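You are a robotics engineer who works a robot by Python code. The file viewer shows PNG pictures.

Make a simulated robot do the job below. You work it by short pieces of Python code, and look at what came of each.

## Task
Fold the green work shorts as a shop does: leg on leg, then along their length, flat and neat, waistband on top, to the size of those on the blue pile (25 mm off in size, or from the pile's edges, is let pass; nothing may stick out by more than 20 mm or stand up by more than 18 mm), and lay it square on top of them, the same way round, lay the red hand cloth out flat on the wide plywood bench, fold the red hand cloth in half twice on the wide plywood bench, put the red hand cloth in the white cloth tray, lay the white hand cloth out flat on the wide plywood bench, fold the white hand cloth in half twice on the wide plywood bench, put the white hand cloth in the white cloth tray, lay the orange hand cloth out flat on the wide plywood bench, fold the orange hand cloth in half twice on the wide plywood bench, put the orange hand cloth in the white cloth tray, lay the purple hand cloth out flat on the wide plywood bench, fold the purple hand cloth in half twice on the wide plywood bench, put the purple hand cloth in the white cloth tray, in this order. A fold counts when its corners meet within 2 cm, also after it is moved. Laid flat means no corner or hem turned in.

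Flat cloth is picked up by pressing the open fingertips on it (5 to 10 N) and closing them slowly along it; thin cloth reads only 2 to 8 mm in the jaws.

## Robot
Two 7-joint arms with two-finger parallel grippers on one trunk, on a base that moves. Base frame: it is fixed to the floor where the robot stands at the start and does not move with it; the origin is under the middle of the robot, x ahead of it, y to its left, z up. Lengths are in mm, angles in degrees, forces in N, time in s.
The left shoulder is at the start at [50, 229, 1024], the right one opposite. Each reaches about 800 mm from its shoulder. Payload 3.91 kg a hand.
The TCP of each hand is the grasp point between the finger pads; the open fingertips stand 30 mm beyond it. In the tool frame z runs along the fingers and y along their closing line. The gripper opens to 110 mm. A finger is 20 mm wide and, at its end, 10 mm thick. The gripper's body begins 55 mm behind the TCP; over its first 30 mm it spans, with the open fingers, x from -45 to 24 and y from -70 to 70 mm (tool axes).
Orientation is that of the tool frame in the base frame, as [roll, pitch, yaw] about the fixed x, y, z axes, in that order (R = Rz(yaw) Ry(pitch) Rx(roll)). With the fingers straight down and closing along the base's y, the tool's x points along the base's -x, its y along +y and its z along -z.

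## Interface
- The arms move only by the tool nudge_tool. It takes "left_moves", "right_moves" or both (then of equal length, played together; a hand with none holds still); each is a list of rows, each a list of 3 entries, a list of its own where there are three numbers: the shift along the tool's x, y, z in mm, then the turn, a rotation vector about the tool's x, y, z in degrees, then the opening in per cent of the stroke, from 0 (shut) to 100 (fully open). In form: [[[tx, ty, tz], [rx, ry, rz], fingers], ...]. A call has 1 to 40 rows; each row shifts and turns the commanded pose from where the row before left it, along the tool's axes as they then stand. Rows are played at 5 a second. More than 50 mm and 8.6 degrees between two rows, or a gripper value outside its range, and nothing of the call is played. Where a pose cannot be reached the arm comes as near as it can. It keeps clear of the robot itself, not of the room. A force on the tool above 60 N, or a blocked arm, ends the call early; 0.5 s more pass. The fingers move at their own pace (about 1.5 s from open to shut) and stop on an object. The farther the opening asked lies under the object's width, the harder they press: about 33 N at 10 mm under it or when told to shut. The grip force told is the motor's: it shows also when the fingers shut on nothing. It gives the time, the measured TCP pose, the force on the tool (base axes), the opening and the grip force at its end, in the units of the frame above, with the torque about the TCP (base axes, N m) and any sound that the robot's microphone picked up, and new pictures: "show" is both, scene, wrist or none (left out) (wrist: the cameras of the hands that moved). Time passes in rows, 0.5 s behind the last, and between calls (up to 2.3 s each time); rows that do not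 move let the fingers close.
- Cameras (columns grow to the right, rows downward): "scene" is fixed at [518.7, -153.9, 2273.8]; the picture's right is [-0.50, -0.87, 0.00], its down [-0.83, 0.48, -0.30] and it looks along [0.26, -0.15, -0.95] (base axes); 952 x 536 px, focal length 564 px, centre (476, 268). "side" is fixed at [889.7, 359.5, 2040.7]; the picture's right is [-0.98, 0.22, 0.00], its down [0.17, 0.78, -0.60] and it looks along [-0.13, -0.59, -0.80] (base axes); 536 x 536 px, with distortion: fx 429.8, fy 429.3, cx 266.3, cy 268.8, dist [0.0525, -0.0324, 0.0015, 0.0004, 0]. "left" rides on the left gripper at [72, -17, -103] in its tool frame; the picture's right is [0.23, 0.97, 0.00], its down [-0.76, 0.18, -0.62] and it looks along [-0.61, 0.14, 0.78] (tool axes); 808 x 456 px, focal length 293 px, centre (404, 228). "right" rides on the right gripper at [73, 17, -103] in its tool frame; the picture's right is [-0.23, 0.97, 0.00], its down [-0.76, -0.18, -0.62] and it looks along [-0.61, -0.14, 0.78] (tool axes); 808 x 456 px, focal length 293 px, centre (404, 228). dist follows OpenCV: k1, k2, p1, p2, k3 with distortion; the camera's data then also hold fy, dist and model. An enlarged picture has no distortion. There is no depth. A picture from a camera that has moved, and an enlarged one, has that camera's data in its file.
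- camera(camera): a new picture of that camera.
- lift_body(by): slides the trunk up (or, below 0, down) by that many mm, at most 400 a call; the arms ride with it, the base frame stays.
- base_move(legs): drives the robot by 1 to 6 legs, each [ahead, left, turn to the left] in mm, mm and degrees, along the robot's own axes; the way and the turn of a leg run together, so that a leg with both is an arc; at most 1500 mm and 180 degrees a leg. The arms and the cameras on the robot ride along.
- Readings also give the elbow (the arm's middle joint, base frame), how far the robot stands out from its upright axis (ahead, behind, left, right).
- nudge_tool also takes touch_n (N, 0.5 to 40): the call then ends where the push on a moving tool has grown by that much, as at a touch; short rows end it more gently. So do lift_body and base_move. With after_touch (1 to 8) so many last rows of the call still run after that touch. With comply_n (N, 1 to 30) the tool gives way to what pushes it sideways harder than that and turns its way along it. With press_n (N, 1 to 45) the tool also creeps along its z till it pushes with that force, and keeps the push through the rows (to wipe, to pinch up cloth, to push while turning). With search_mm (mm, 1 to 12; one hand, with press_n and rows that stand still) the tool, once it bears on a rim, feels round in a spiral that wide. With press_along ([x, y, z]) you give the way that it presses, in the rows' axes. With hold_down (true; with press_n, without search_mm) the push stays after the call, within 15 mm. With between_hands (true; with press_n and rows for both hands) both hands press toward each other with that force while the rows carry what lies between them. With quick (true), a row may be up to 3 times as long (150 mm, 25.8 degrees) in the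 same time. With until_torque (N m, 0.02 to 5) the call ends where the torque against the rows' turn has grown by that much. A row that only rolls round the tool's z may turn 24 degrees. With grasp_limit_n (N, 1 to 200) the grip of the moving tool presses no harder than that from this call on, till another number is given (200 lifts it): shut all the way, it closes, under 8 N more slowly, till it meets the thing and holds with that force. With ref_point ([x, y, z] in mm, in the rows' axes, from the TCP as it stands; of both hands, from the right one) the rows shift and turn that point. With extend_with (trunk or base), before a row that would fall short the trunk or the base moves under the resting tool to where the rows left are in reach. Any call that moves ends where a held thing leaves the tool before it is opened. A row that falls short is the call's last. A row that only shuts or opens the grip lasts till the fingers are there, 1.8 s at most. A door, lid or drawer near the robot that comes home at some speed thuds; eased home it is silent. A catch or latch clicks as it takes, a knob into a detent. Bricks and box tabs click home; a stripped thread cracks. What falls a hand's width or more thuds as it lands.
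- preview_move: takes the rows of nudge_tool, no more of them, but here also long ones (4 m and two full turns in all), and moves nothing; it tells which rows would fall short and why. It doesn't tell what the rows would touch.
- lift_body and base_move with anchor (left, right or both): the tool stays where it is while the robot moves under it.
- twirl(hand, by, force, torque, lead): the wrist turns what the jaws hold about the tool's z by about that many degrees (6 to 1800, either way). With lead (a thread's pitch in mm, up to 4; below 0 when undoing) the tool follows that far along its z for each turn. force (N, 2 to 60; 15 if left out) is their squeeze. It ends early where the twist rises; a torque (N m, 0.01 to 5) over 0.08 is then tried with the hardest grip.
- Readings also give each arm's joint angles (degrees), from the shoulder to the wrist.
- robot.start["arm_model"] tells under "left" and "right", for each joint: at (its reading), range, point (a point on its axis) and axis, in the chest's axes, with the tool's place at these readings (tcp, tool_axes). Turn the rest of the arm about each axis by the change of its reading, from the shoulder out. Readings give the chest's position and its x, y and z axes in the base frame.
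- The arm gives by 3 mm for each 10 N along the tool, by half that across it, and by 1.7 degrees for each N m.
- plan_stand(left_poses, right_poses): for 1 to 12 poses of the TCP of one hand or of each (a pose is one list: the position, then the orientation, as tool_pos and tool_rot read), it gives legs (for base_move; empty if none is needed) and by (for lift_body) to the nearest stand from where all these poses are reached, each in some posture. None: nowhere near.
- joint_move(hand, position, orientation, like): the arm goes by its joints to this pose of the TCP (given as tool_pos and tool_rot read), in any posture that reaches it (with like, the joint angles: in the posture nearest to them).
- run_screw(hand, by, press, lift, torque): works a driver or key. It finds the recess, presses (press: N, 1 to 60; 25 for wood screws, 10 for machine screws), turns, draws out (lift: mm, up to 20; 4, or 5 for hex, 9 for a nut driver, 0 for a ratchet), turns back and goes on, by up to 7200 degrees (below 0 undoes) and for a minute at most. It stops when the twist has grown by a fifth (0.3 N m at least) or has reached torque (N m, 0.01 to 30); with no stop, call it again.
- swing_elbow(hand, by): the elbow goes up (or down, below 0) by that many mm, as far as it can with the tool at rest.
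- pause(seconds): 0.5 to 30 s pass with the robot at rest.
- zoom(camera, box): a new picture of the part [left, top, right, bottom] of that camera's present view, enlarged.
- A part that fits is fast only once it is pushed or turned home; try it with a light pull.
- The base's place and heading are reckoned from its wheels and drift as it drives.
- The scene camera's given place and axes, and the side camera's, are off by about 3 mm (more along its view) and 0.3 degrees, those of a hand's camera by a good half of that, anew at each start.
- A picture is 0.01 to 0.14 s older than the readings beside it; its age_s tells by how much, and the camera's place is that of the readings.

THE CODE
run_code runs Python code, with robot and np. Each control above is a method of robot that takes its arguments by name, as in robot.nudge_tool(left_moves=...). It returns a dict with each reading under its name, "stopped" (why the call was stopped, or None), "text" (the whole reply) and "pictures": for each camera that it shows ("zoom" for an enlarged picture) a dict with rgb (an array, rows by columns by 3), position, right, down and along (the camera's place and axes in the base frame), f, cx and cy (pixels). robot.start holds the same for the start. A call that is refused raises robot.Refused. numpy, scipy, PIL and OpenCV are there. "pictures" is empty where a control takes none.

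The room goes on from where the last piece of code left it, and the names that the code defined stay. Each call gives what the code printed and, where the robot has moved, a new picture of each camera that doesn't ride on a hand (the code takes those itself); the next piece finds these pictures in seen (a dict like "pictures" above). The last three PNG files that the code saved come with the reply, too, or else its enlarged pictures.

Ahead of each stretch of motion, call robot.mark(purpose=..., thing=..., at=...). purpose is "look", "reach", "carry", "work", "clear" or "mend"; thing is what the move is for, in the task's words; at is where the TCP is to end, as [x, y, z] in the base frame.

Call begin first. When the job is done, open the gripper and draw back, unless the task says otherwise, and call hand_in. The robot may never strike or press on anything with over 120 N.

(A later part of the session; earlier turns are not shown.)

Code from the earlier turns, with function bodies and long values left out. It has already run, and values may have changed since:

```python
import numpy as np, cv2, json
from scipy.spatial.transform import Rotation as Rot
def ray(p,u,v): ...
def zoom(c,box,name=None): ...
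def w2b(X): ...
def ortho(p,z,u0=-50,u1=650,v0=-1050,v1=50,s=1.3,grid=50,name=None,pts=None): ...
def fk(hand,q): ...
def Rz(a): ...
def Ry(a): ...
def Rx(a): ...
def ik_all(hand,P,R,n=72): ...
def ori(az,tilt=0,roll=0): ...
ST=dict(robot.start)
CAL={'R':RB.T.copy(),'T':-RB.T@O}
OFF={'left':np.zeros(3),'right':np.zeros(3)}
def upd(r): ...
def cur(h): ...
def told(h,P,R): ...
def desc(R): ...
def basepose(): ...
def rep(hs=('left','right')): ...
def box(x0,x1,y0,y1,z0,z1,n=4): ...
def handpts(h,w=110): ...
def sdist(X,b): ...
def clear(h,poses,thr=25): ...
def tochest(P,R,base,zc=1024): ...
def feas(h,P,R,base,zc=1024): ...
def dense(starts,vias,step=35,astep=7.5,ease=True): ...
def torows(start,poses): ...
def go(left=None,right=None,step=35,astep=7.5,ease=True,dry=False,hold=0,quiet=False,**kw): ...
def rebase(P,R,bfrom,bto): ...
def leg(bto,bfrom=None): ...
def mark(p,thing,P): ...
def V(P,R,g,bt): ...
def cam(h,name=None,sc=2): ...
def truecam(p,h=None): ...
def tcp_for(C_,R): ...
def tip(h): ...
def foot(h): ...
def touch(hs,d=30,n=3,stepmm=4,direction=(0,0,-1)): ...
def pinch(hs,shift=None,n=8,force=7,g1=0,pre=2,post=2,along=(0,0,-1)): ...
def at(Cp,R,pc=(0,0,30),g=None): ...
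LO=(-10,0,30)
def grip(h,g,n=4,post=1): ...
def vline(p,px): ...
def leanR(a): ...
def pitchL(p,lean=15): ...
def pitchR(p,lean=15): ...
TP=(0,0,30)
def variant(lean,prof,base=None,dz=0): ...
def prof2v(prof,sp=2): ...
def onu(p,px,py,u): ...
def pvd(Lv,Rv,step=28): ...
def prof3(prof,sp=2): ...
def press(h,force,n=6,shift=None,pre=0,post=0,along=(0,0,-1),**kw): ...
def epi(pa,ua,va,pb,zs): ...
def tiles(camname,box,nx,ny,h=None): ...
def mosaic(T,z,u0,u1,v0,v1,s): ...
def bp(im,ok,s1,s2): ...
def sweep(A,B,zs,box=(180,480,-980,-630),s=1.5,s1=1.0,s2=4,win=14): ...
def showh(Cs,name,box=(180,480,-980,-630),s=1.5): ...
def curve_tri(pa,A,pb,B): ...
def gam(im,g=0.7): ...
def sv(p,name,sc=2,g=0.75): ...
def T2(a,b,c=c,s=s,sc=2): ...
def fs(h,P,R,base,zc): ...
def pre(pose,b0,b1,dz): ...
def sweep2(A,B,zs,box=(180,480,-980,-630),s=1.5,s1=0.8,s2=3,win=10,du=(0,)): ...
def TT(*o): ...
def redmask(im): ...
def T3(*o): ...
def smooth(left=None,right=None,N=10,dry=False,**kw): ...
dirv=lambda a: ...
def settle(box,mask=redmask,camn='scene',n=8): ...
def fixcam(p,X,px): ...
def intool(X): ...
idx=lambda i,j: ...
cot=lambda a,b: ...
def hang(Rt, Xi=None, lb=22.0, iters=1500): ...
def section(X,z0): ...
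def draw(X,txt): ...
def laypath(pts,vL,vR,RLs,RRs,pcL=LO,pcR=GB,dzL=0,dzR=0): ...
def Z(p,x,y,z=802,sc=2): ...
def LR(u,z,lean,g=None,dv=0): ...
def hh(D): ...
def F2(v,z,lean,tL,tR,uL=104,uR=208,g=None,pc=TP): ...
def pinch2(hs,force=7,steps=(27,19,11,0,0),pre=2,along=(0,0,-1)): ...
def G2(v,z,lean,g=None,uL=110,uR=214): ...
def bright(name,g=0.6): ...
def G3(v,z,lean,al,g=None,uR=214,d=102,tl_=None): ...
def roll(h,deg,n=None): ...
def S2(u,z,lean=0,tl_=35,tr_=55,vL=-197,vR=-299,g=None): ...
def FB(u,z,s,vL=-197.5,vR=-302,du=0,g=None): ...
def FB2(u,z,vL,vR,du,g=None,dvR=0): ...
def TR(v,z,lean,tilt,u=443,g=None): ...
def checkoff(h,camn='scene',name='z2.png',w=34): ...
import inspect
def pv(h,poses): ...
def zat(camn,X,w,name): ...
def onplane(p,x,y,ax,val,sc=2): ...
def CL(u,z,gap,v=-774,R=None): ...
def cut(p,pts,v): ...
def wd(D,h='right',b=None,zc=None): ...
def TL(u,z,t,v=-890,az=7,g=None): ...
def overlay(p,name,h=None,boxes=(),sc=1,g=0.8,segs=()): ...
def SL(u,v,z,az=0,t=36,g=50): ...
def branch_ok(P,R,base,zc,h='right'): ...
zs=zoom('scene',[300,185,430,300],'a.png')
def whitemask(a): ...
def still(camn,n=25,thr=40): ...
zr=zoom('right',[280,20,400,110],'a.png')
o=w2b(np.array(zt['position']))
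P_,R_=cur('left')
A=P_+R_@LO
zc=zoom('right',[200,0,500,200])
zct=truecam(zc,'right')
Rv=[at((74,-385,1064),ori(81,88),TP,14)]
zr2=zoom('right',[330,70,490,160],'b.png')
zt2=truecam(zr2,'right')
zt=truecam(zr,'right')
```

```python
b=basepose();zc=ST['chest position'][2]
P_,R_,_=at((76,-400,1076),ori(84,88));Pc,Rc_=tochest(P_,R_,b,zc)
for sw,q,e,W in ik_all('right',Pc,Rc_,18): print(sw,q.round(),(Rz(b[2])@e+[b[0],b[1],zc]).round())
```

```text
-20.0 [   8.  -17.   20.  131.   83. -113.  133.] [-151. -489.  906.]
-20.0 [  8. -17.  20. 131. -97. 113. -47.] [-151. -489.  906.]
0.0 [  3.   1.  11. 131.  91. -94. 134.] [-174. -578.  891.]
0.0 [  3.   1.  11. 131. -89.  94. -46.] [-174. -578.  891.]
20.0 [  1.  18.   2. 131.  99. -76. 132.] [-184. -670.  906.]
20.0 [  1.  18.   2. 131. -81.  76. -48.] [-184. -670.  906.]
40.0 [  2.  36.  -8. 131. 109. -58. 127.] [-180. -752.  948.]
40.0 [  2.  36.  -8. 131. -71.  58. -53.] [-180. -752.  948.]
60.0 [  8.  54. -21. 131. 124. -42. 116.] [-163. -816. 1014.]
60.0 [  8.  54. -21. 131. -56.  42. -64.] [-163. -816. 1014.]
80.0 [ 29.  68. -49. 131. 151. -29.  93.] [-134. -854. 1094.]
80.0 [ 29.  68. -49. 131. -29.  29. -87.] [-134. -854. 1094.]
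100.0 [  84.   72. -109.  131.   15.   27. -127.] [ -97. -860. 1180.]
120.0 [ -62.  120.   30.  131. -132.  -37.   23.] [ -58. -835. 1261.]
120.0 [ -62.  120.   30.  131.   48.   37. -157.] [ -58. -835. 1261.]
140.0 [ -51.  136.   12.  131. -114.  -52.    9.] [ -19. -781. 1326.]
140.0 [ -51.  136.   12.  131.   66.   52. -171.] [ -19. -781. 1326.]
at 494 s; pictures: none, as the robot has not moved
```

```python
def jsim(h,q1,n=9):
    q0=np.array(ST[h+'_joint angles']);b=basepose();zc=ST['chest position'][2]
    for s in np.linspace(0,1,n):
        tcp,Rt,pts,_=fk(h,q0+(np.array(q1)-q0)*s);M=Rz(b[2]);X=M@tcp+[b[0],b[1],zc];R=M@Rt
        print((X+R@[0,0,30]).round(),desc(R).round(),(M@pts[3]+[b[0],b[1],zc]).round())
tgt=at((92,-385,1080),ori(86,88));Pc,Rc_=tochest(tgt[0],tgt[1],b,zc)
sol=[q for sw,q,e,W in ik_all('right',Pc,Rc_,36) if sw==60 and q[4]<0][0];print(sol.round());jsim('right',sol)
```

```text
[ 18.  52. -29. 127. -55.  41. -63.]
[  76. -376. 1065.] [81. 88.  0.] [ -33. -820. 1258.]
[  87. -421. 1081.] [79. 88. -2.] [ -82. -847. 1263.]
[  89. -457. 1091.] [78. 88. -3.] [-128. -867. 1251.]
[  86. -480. 1094.] [77. 89. -3.] [-167. -878. 1223.]
[  82. -490. 1091.] [77. 89. -2.] [-193. -881. 1184.]
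[  80. -484. 1084.] [78. 90. -1.] [-203. -876. 1137.]
[  82. -464. 1078.] [80. 90.  0.] [-195. -862. 1090.]
[  87. -430. 1075.] [83. 89.  1.] [-170. -840. 1048.]
[  92. -385. 1080.] [86. 88. -0.] [-131. -810. 1017.]
at 494 s; pictures: none, as the robot has not moved
```

```python
def jmove(h,pose,like):
    P,R,_=pose;Pb=CAL['R'].T@(P-OFF[h]-CAL['T']);Rb=CAL['R'].T@R
    r_=upd(robot.joint_move(hand=h,position=Pb.round(1).tolist(),orientation=Rot.from_matrix(Rb).as_euler('xyz',degrees=True).round(2).tolist(),like=[float(x) for x in np.round(like,1)]));rep([h]);return r_
tgt=at((93,-378,1080),ori(87,88))
mark('reach','white hand cloth',at((95,-315,1080),ori(87,88))[0])
r=jmove('right',tgt,sol)
pr=cam('right','a.png');zr3=zoom('right',[320,80,480,170],'b.png');z2=zat('scene',(95,-350,1080),40,'c.png')
```

```text
t 497.7 stopped None base [-261.7 -342.9    0.4] chest z 1199.2
  right [  91.  -407.2 1081. ] [86.8 88.1  0.1] w 16.6 gf 0.1 F [-0.6  0.5  0.5] q [ 38.  59. -54. 126. -40.  30. -76.] elb [ -95. -830. 1068.]
at 498 s; pictures: scene, side, a.png, b.png, c.png
```

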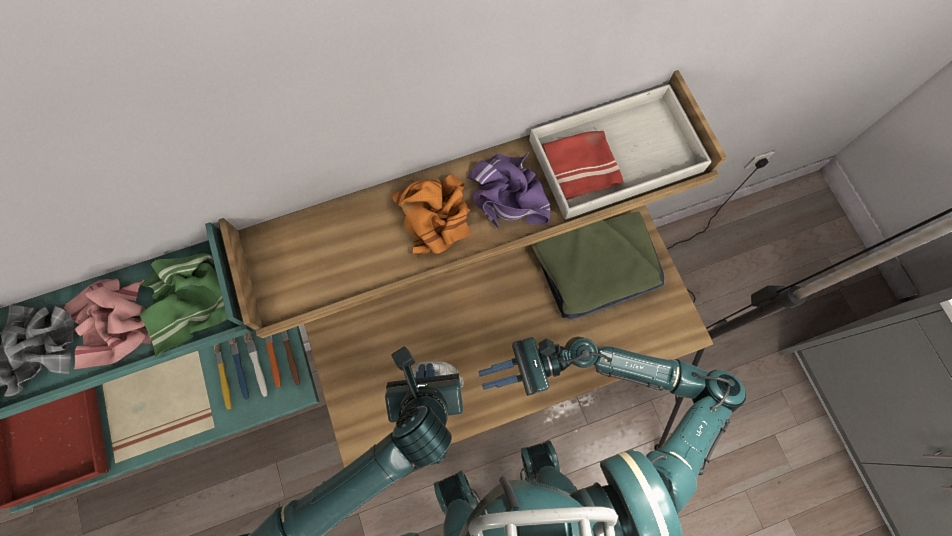

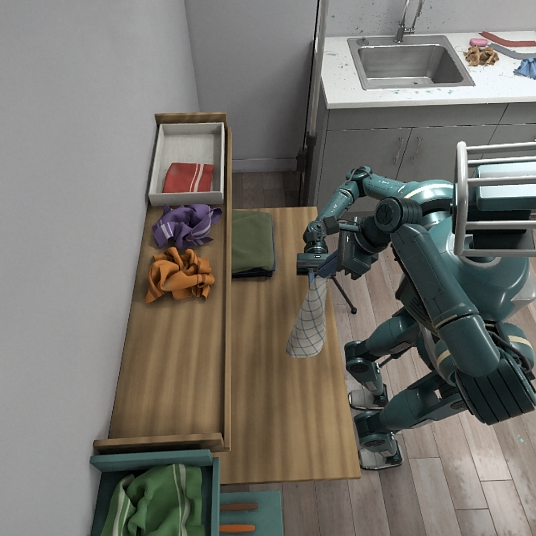

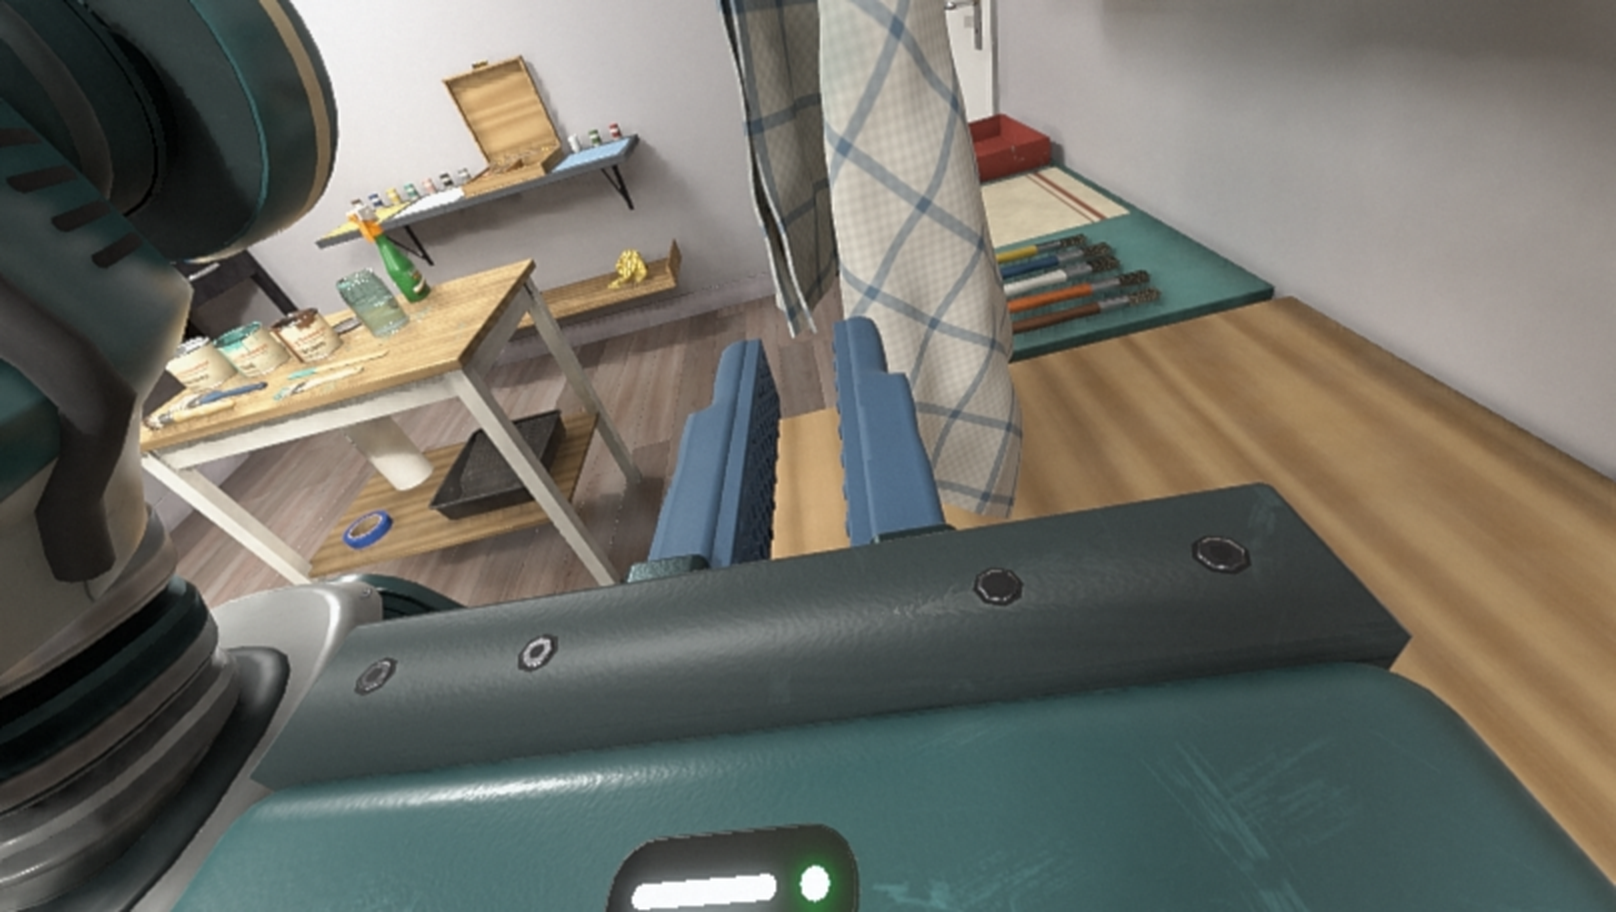

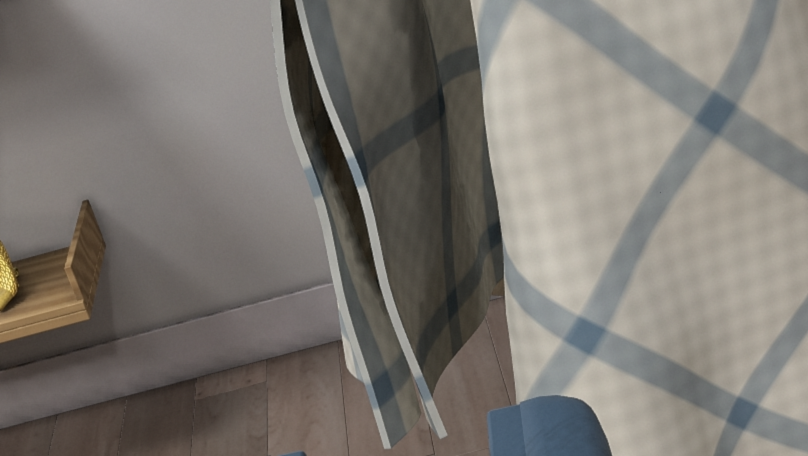

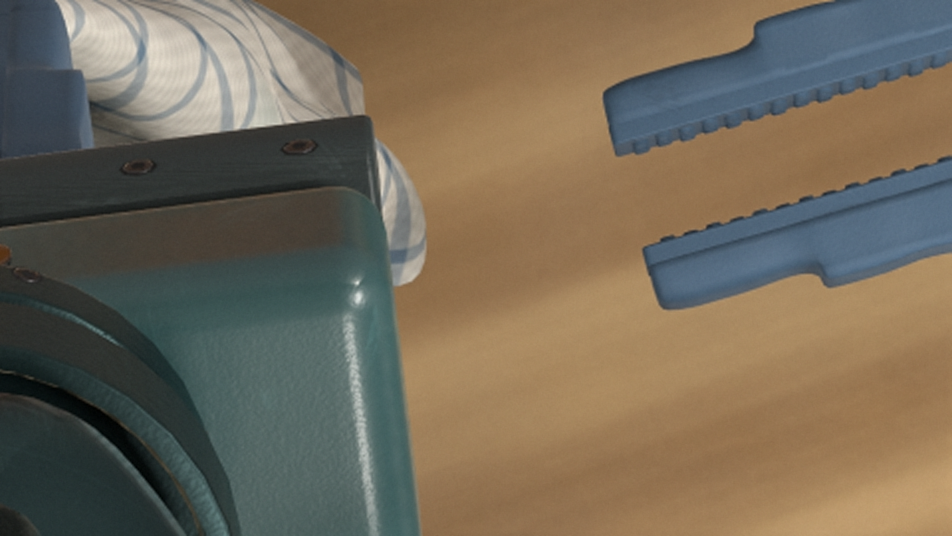

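```python
zt3=truecam(zr3,'right')
print('B',T3((zt3,443,436,1),(zt2,431,325,1)),T3((zt,342,336,1),(zt3,443,436,1)),T3((zt,342,336,1),(zt2,431,325,1),(zt3,443,436,1)))
print('D',T3((zt3,388,448,1),(zt2,371,343,1)),T3((zt,312,347,1),(zt3,388,448,1)))
print('B2',T3((zt3,357,172,1),(zt2,336,45,1)),T3((zt,258,163,1),(zt3,357,172,1)),'D2',T3((zt3,312,182,1),(zt2,296,65,1)),T3((zt,235,175,1),(zt3,312,182,1)))
for v in(-335,-320,-305,-290):
    B=onplane(zt3,443,436,1,v,1);B1=onplane(zt3,424,388,1,v,1);B2=onplane(zt3,357,172,1,v,1);D1=onplane(zt3,373,397,1,v,1);print(v,B,B1,B2,'D1',D1,'spacing',np.linalg.norm(B1-B2).round(1))
print('edge of lobe in scene',Z(z2,425,260,1000,1),Z(z2,425,260,1060,1),'finger',Z(z2,616,155,1090,1),(cur('right')[0]+cur('right')[1]@[10,8.3,30]).round(1))
```

```text
B (array([  93.1, -319.5, 1057.2]), [0.0, 0.0]) (array([  91.5, -322.3, 1058.8]), [1.8, 1.8]) (array([  91.8, -326.5, 1060.5]), [2.0, 0.5, 1.6])
D (array([  84.6, -314.7, 1055. ]), [0.2, 0.2]) (array([  83.6, -319.7, 1057.8]), [1.5, 1.5])
B2 (array([  89.9, -310.4, 1093.3]), [0.5, 0.5]) (array([  88.9, -317.9, 1095.8]), [1.8, 1.8]) D2 (array([  84. , -309. , 1092.6]), [0.1, 0.1]) (array([  82.2, -304.6, 1091.9]), [1.5, 1.5])
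-335 [  93.8 -335.  1065.4] [  93.  -335.  1072.6] [  91.6 -335.  1100.9] D1 [  86.4 -335.  1073.1] spacing 28.3
-320 [  93.1 -320.  1057.4] [  92.2 -320.  1065.3] [  90.8 -320.  1096. ] D1 [  85.  -320.  1065.8] spacing 30.7
-305 [  92.4 -305.  1049.5] [  91.4 -305.  1058. ] [  89.9 -305.  1091.1] D1 [  83.7 -305.  1058.5] spacing 33.1
-290 [  91.7 -290.  1041.5] [  90.6 -290.  1050.6] [  89.  -290.  1086.2] D1 [  82.3 -290.  1051.3] spacing 35.6
edge of lobe in scene [ 107.2 -343.1 1000. ] [ 101.3 -342.3 1060. ] finger [ 103.9 -379.3 1090. ] [ 101.  -377.4 1090. ]
at 498 s; pictures: none, as the robot has not moved
```

```python
for v in(-345,-330,-315):
    print(v,[onplane(zt3,*q,1,v,1) for q in[(484,100),(503,230),(515,390)]],[onplane(zt2,*q,1,v,1) for q in[(524,100),(535,260)]])
print('lobe x',T3((zt3,712,113,1),(zt2,626,178,1)),T3((zt3,585,335,1),(zt2,626,178,1)))
print('flap B inner',[onplane(zt3,*q,2,1057,1) for q in[(432,395),(462,350),(490,305)]])
```

```text
-345 [array([ 107.2, -345. , 1108.1]), array([ 106.5, -345. , 1093.9]), array([ 104.1, -345. , 1074.4])] [array([ 106.2, -345. , 1090.7]), array([ 104.4, -345. , 1072.3])]
-330 [array([ 107.7, -330. , 1103.5]), array([ 106.9, -330. , 1088.1]), array([ 104.3, -330. , 1066.8])] [array([ 109.1, -330. , 1086.1]), array([ 107.2, -330. , 1066.2])]
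-315 [array([ 108.2, -315. , 1099. ]), array([ 107.3, -315. , 1082.2]), array([ 104.5, -315. , 1059.2])] [array([ 112.1, -315. , 1081.6]), array([ 110.1, -315. , 1060.1])]
lobe x (array([ 150.2, -223.4, 1046.2]), [11.9, 11.9]) (array([ 113.1, -357.3, 1084.1]), [0.9, 0.9])
flap B inner [array([  92.4, -305.9, 1057. ]), array([  98. , -293.4, 1057. ]), array([ 103.8, -279.7, 1057. ])]
at 498 s; pictures: none, as the robot has not moved
```

```python
Rb=ori(68,88);f_=Rb[:,2].copy();f_[2]=0
E0=np.array([94.1,-319.3,1068])
Rv=[at(E0-38*f_+[0,0,2],ori(71,88),TP,11.6),at(E0-7*f_,Rb,TP,11.6)]
mark('reach','white hand cloth',at(E0+20*f_,Rb)[0])
r=go(None,Rv,step=[14,10],astep=6)
pr=cam('right','a.png');zr4=zoom('right',[330,115,490,205],'b.png');print(tip('right'))
```

```text
{"right joints allow a turn about the tool's z of": [360.0, -140.0]}
t 499.7 stopped None base [-261.7 -342.9    0.4] chest z 1199.2
  right [  80.4 -354.5 1068.7] [68.3 87.8 -0.1] w 13.6 gf 0.0 F [-0.2  0.3  0.5] q [ 69.  55. -98. 137. -44. -18. -72.] elb [ -30. -815. 1126.]
[  91.5 -326.6 1067.5]
at 500 s; pictures: scene, side, a.png, b.png
```

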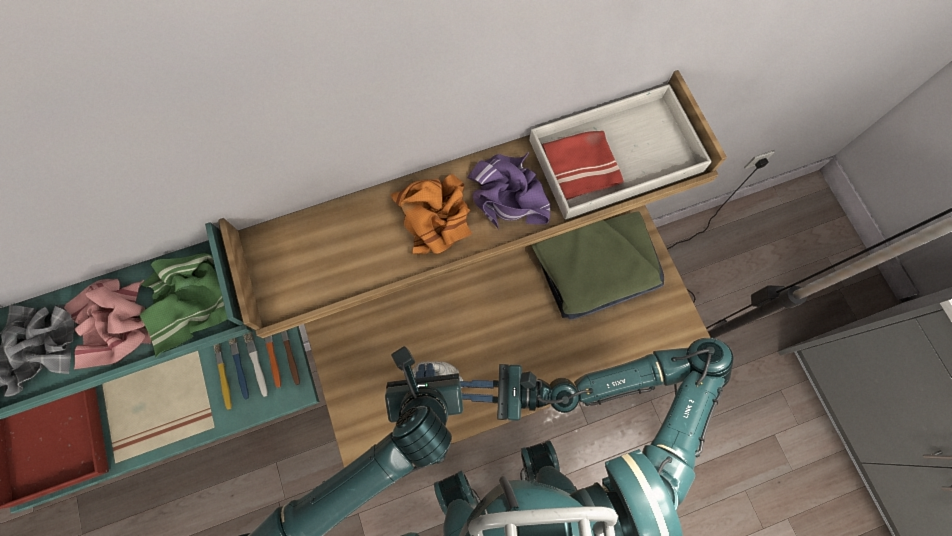

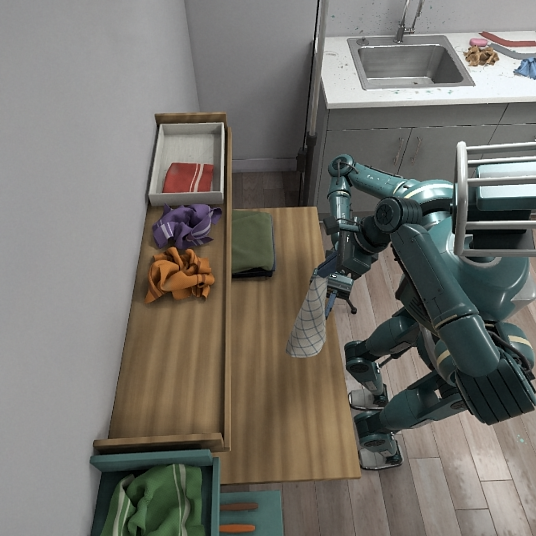

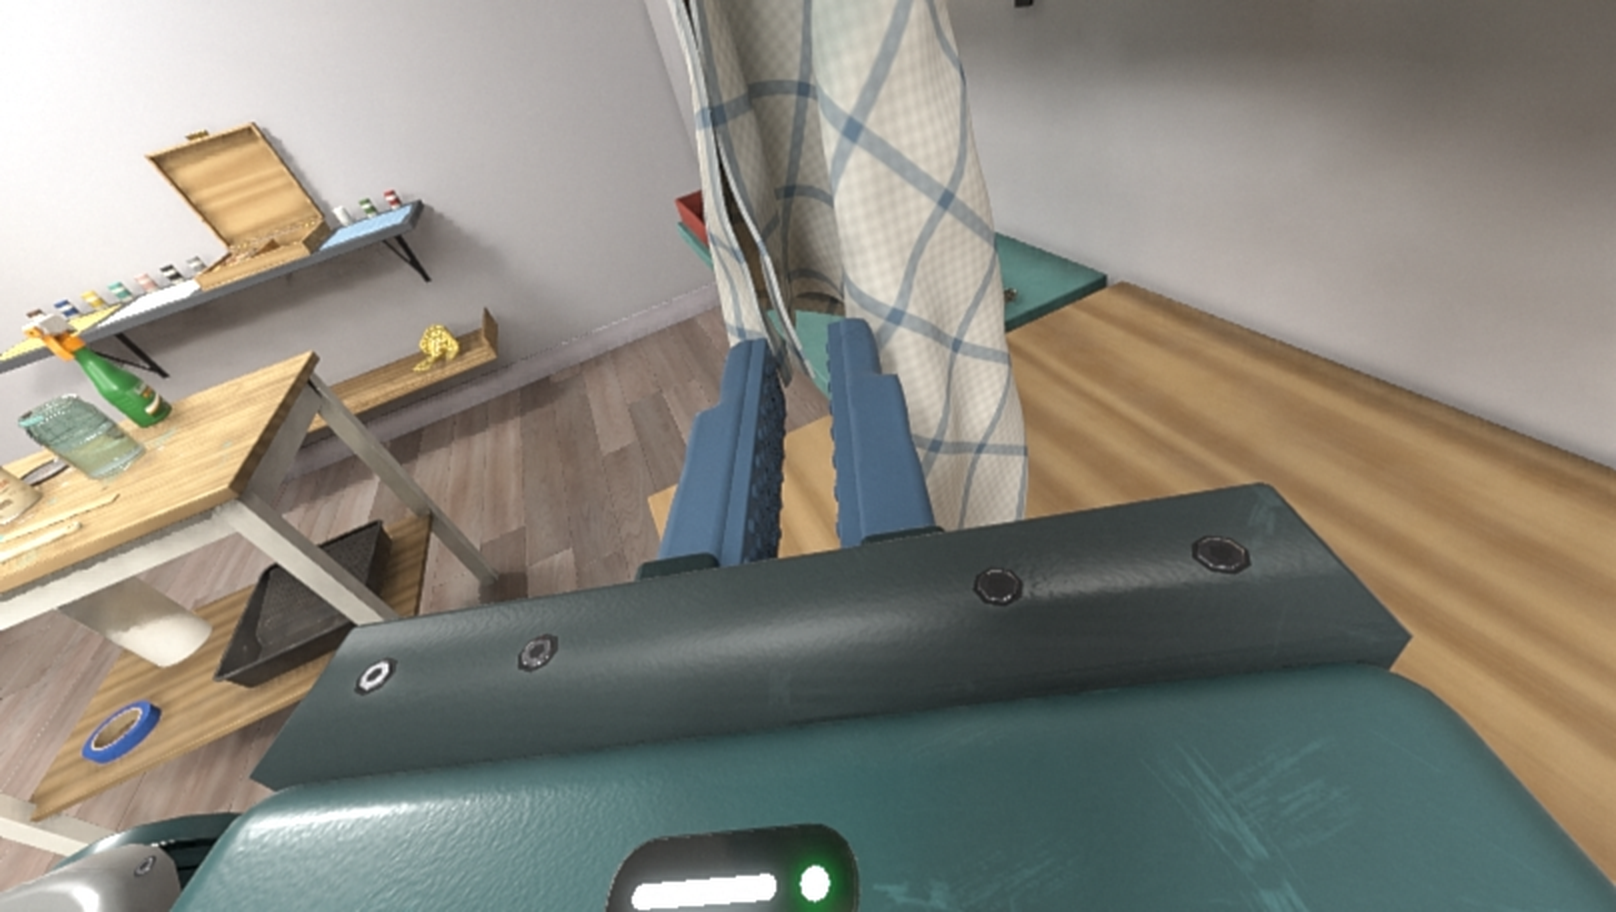

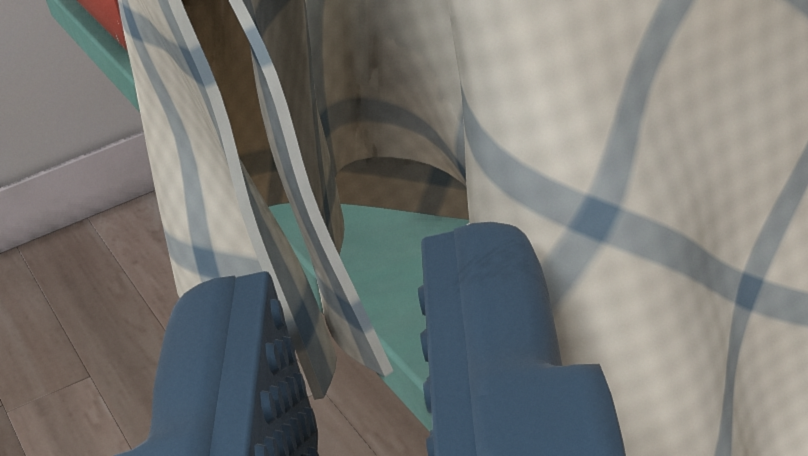

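```python
zt4=truecam(zr4,'right');P_,R_=cur('right')
def tool(X,h='right'): P,R=cur(h);return (R.T@(np.asarray(X)-P)).round(1)
for nm,a,b_ in[('B',(443,436),(388,375)),('D',(388,448),(316,399)),('B1',(424,388),(354,312)),('B2',(357,172),(252,40)),('D2',(312,182),(200,65))]:
    X,e=T3((zt3,*a,1),(zt4,*b_,1));print(nm,X,e,'tool',tool(X))
for nm,q in[('near pad top',(267,272)),('near pad bottom',(318,430)),('far pad top',(422,238))]:
    d=ray(zr4,*q);d=d[1] if isinstance(d,tuple) else d
    o=np.array(zr4['position']);Pb=np.array(ST['right_tool_pos']);Rb_=Rot.from_euler('xyz',ST['right_tool_rot'],degrees=True).as_matrix()
    ot=Rb_.T@(o-Pb);dt=Rb_.T@d;print(nm,(ot+dt*(30-ot[2])/dt[2]).round(1))
```

```text
B [  93.1 -318.8 1057. ] [0.2, 0.2] tool [-10.2  -1.4  38.3]
D [  84.9 -316.5 1056.2] [0.3, 0.3] tool [-11.1  -9.9  37.4]
B1 [  92.1 -315.2 1063.5] [0.5, 0.5] tool [-3.6 -3.7 41. ]
B2 [  90.4 -311.9 1094.1] [0.7, 0.7] tool [27.  -6.5 42.3]
D2 [  84.4 -313.3 1094.5] [0.4, 0.4] tool [ 27.3 -11.5  38.7]
near pad top [ 9.2 -9.4 30. ]
near pad bottom [-10.1  -9.2  30. ]
far pad top [ 9.2  6.4 30. ]
at 500 s; pictures: none, as the robot has not moved
```

```python
def toolmove(h,pts,g=None,**kw):
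    P,R=cur(h);v=[(P+R@np.array(p,float),R,g) for p in pts]
    return go(v if h=='left' else None,v if h=='right' else None,**kw)
r=toolmove('right',[(1,1.2,6),(1,1.0,12),(1,-2.5,30)],step=[3,4,7])
pr=cam('right','a.png');zr5=zoom('right',[330,125,490,215],'b.png')
```

```text
{"right joints allow a turn about the tool's z of": [360.0, -140.0]}
t 501.8 stopped None base [-261.7 -342.9    0.4] chest z 1199.2
  right [  90.  -325.3 1068.4] [68.3 87.8 -0.2] w 12.4 gf 0.0 F [-0.8  0.4  0.6] q [  72.   47. -101.  134.  -40.  -22.  -74.] elb [   1. -788. 1127.]
at 503 s; pictures: scene, side, a.png, b.png
```

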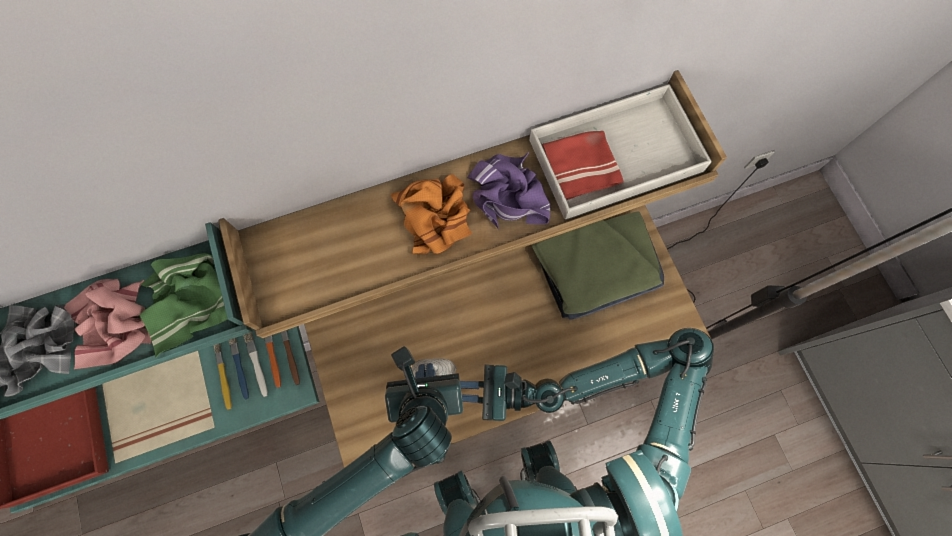

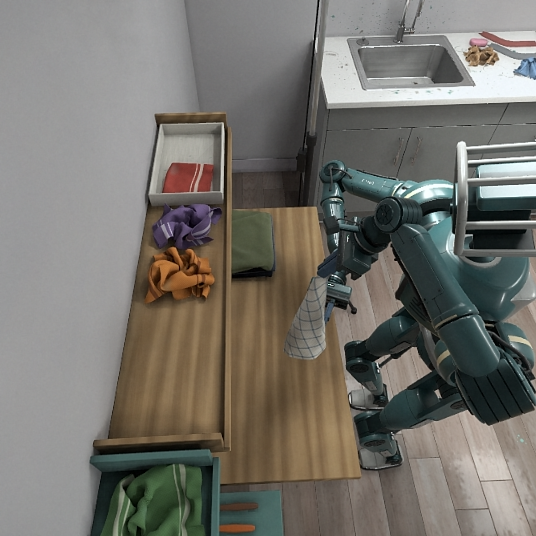

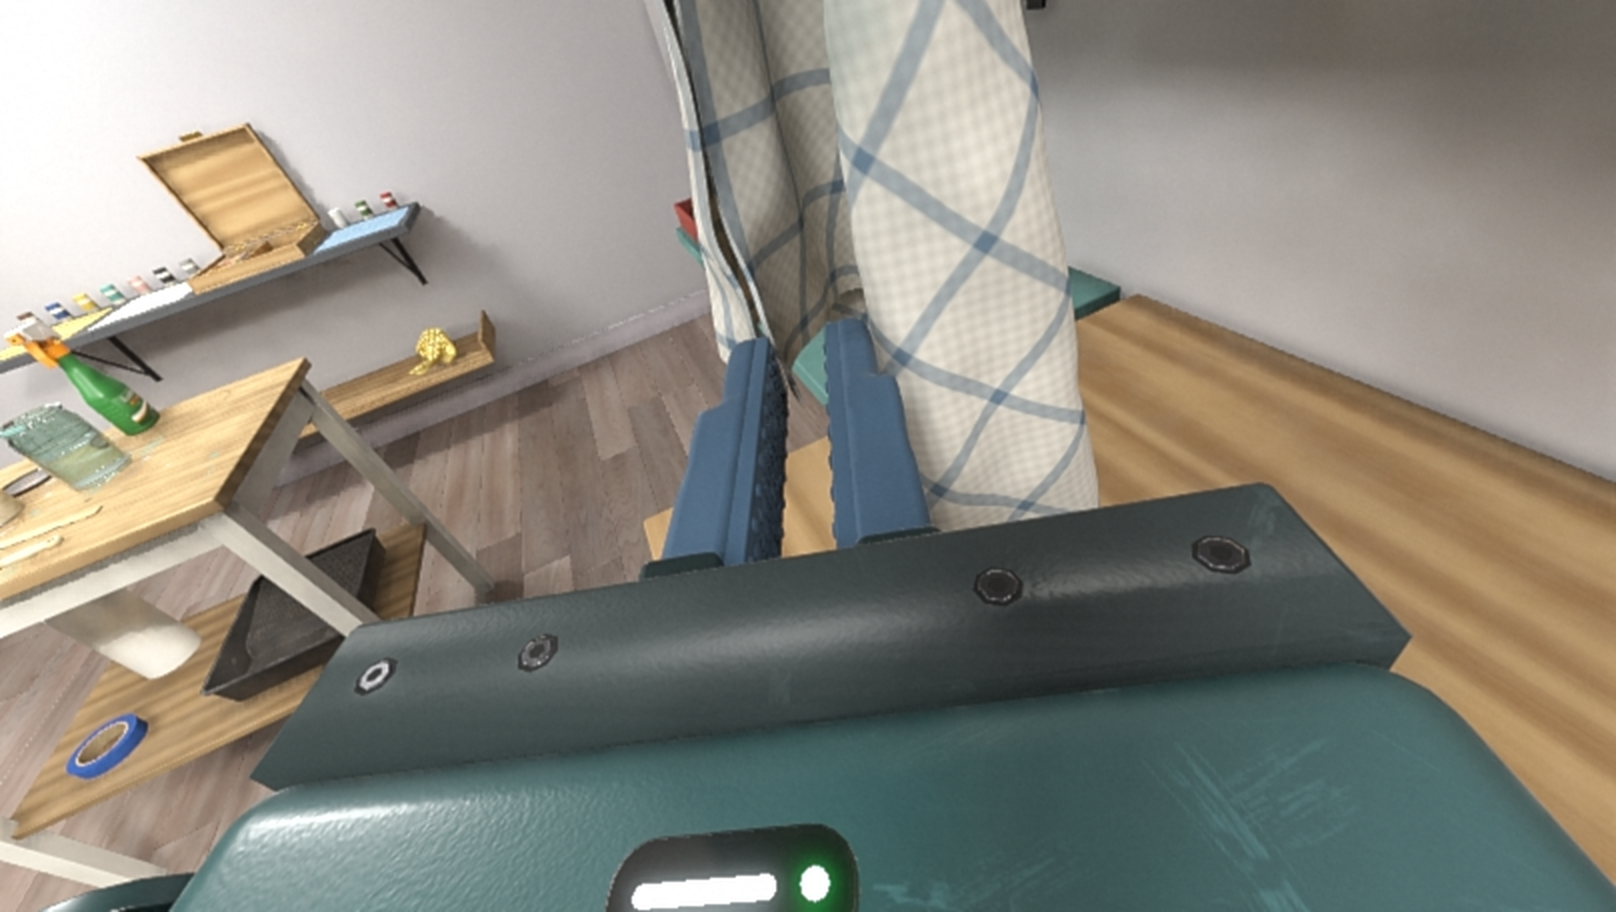

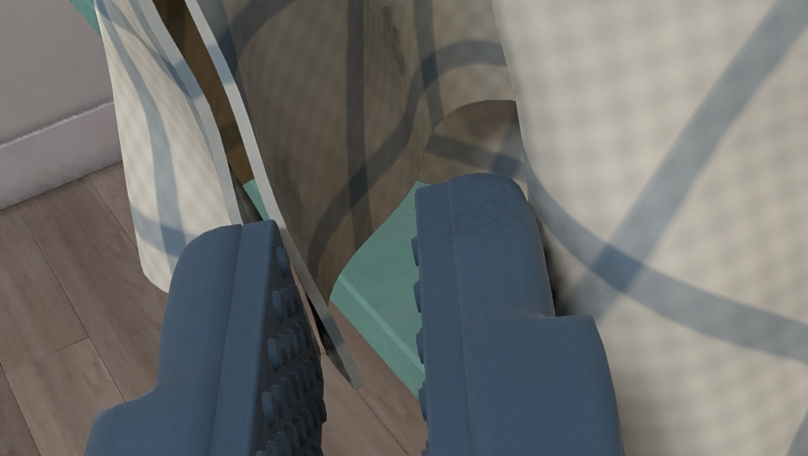

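```python
r=toolmove('right',[(-9,-2.5,1)],step=3)
pr=cam('right','a.png');zr5=zoom('right',[330,125,490,215],'b.png')
```

```text
{"right joints allow a turn about the tool's z of": [360.0, -140.0]}
t 504.0 stopped None base [-261.7 -342.9    0.4] chest z 1199.2
  right [  87.5 -324.1 1059.6] [68.3 87.8 -0.2] w 12.4 gf 0.2 F [-0.4  0.3  0.6] q [  70.   47. -100.  134.  -42.  -22.  -74.] elb [  -1. -786. 1118.]
at 505 s; pictures: scene, side, a.png, b.png
```

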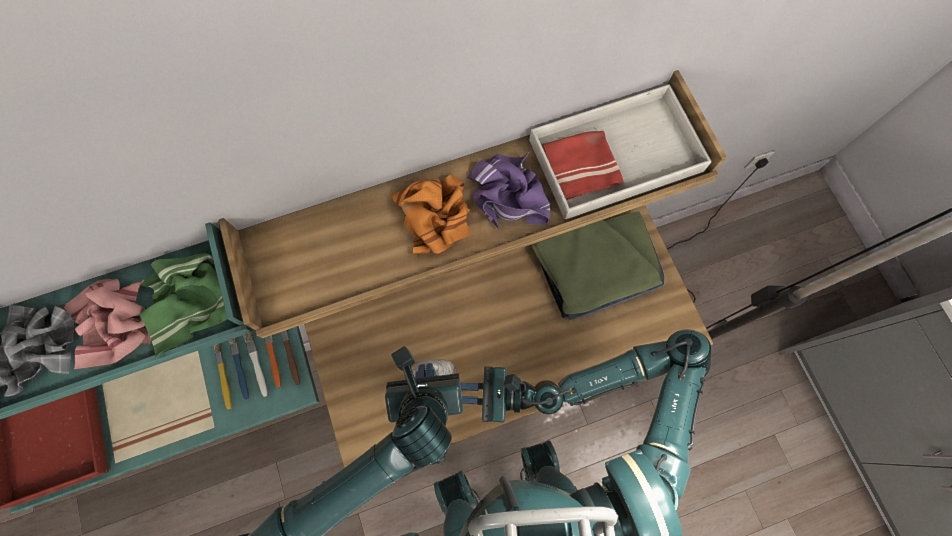

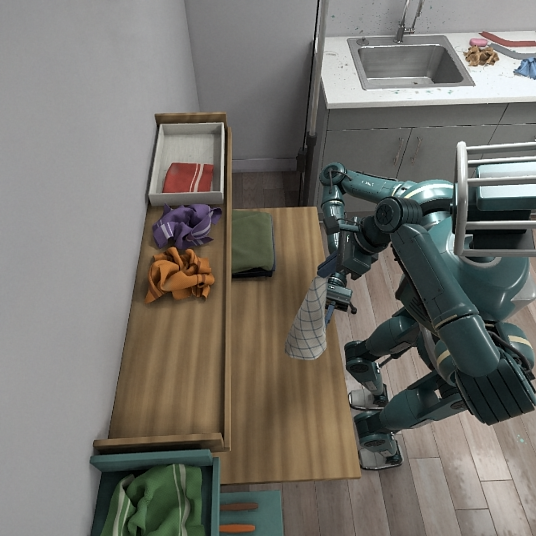

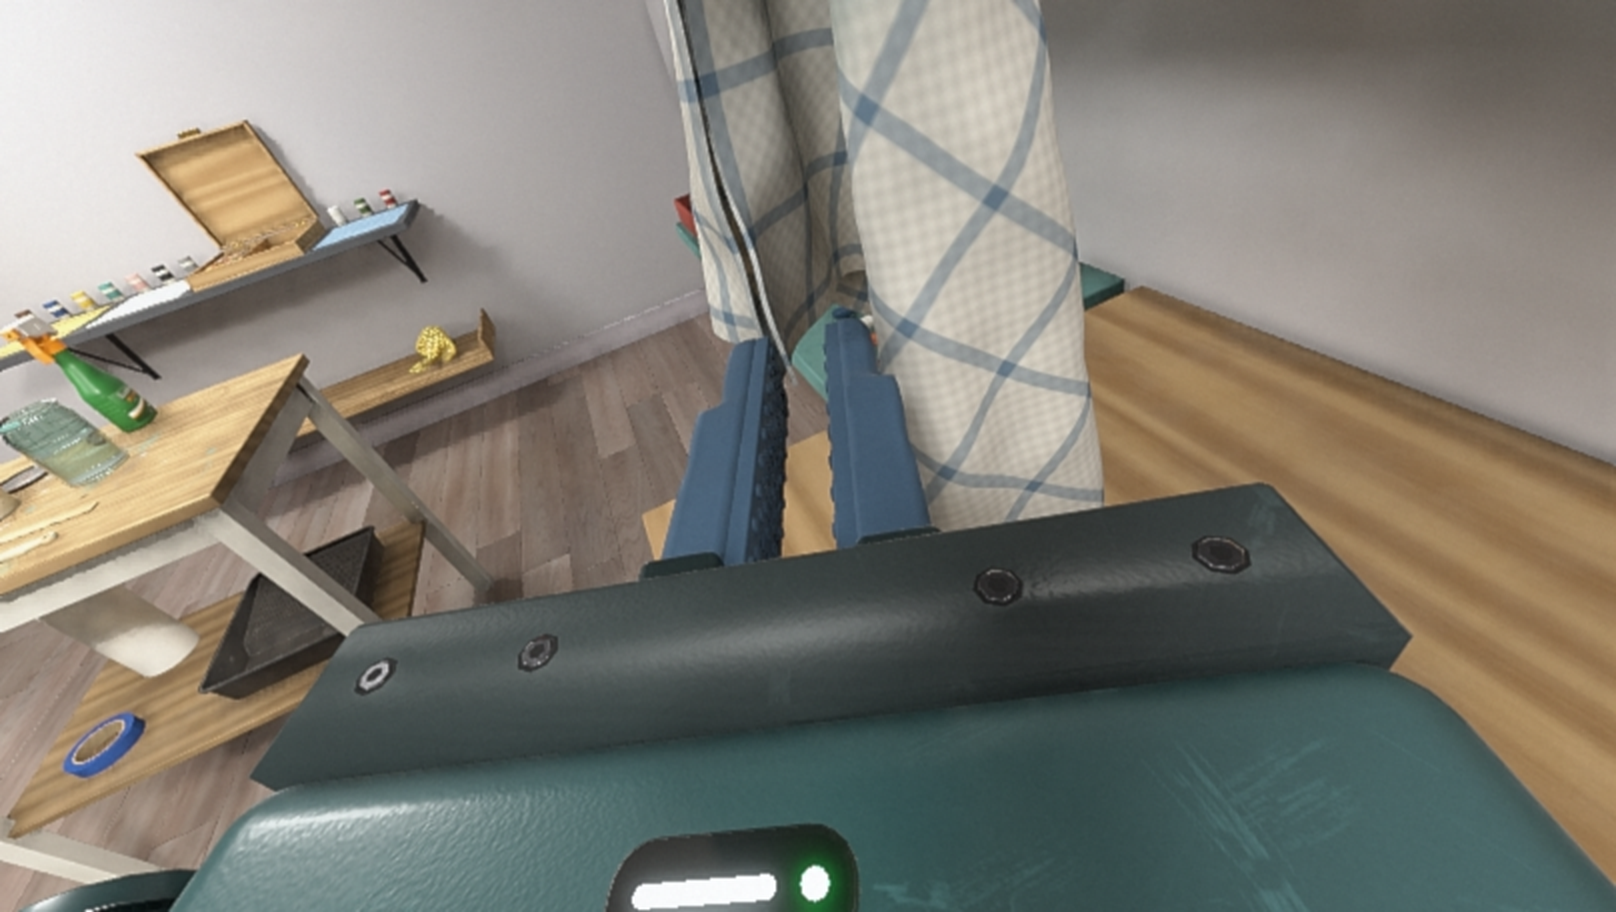

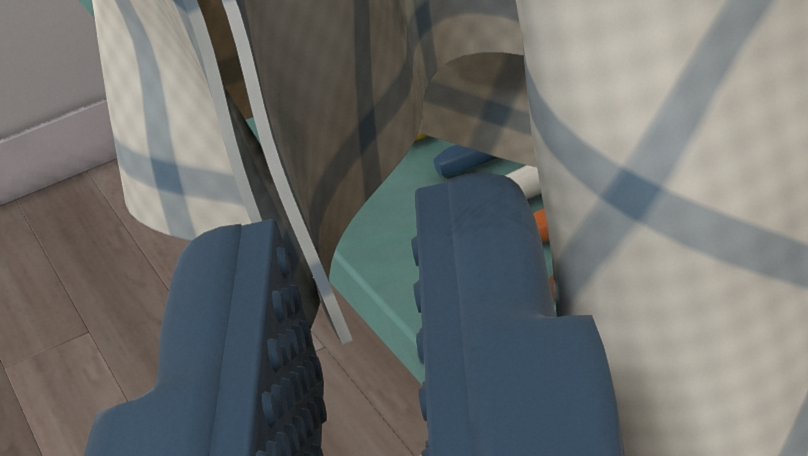

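```python
zt5=truecam(zr5,'right')
for z in(1055,1057,1059): X=Z(zt5,348,342,z,1);print(z,X,tool(X))
for z in(1061.5,1063.5,1065.5): X=Z(zt5,318,272,z,1);print('B1',z,X,tool(X))
pt=truecam(pr,'right');X=Z(pt,700,84,1127);print('B3',X,tool(X))
```

```text
1055 [  92.8 -298.3 1055. ] [-3.6 -4.7 26.1]
1057 [  92.2 -301.4 1057. ] [-1.7 -4.1 22.9]
1059 [  91.5 -304.4 1059. ] [ 0.2 -3.6 19.8]
B1 1061.5 [  92.8 -294.2 1061.5] [ 3.1 -6.1 29.7]
B1 1063.5 [  92.  -297.6 1063.5] [ 4.9 -5.6 26.1]
B1 1065.5 [  91.3 -301.  1065.5] [ 6.8 -5.  22.7]
B3 [  84.4 -330.3 1127. ] [67.1 -0.4 -9.5]
at 505 s; pictures: none, as the robot has not moved
```

```python
r=toolmove('right',[(-10,0,-3),(-21,0,-3)],step=5)
for i in range(3): pr=cam('right','a.png')
zr5=zoom('right',[320,110,480,200],'b.png');zr6=zoom('right',[320,110,480,200],'c.png')
```

```text
{"right joints allow a turn about the tool's z of": [360.0, -140.0]}
t 506.1 stopped None base [-261.7 -342.9    0.4] chest z 1199.2
  right [  86.4 -327.5 1038.5] [68.4 87.8 -0.2] w 12.4 gf 0.1 F [-0.5  0.   0.3] q [ 64.  48. -99. 132. -48. -20. -72.] elb [ -12. -788. 1099.]
at 510 s; pictures: scene, side, a.png, b.png, c.png
```

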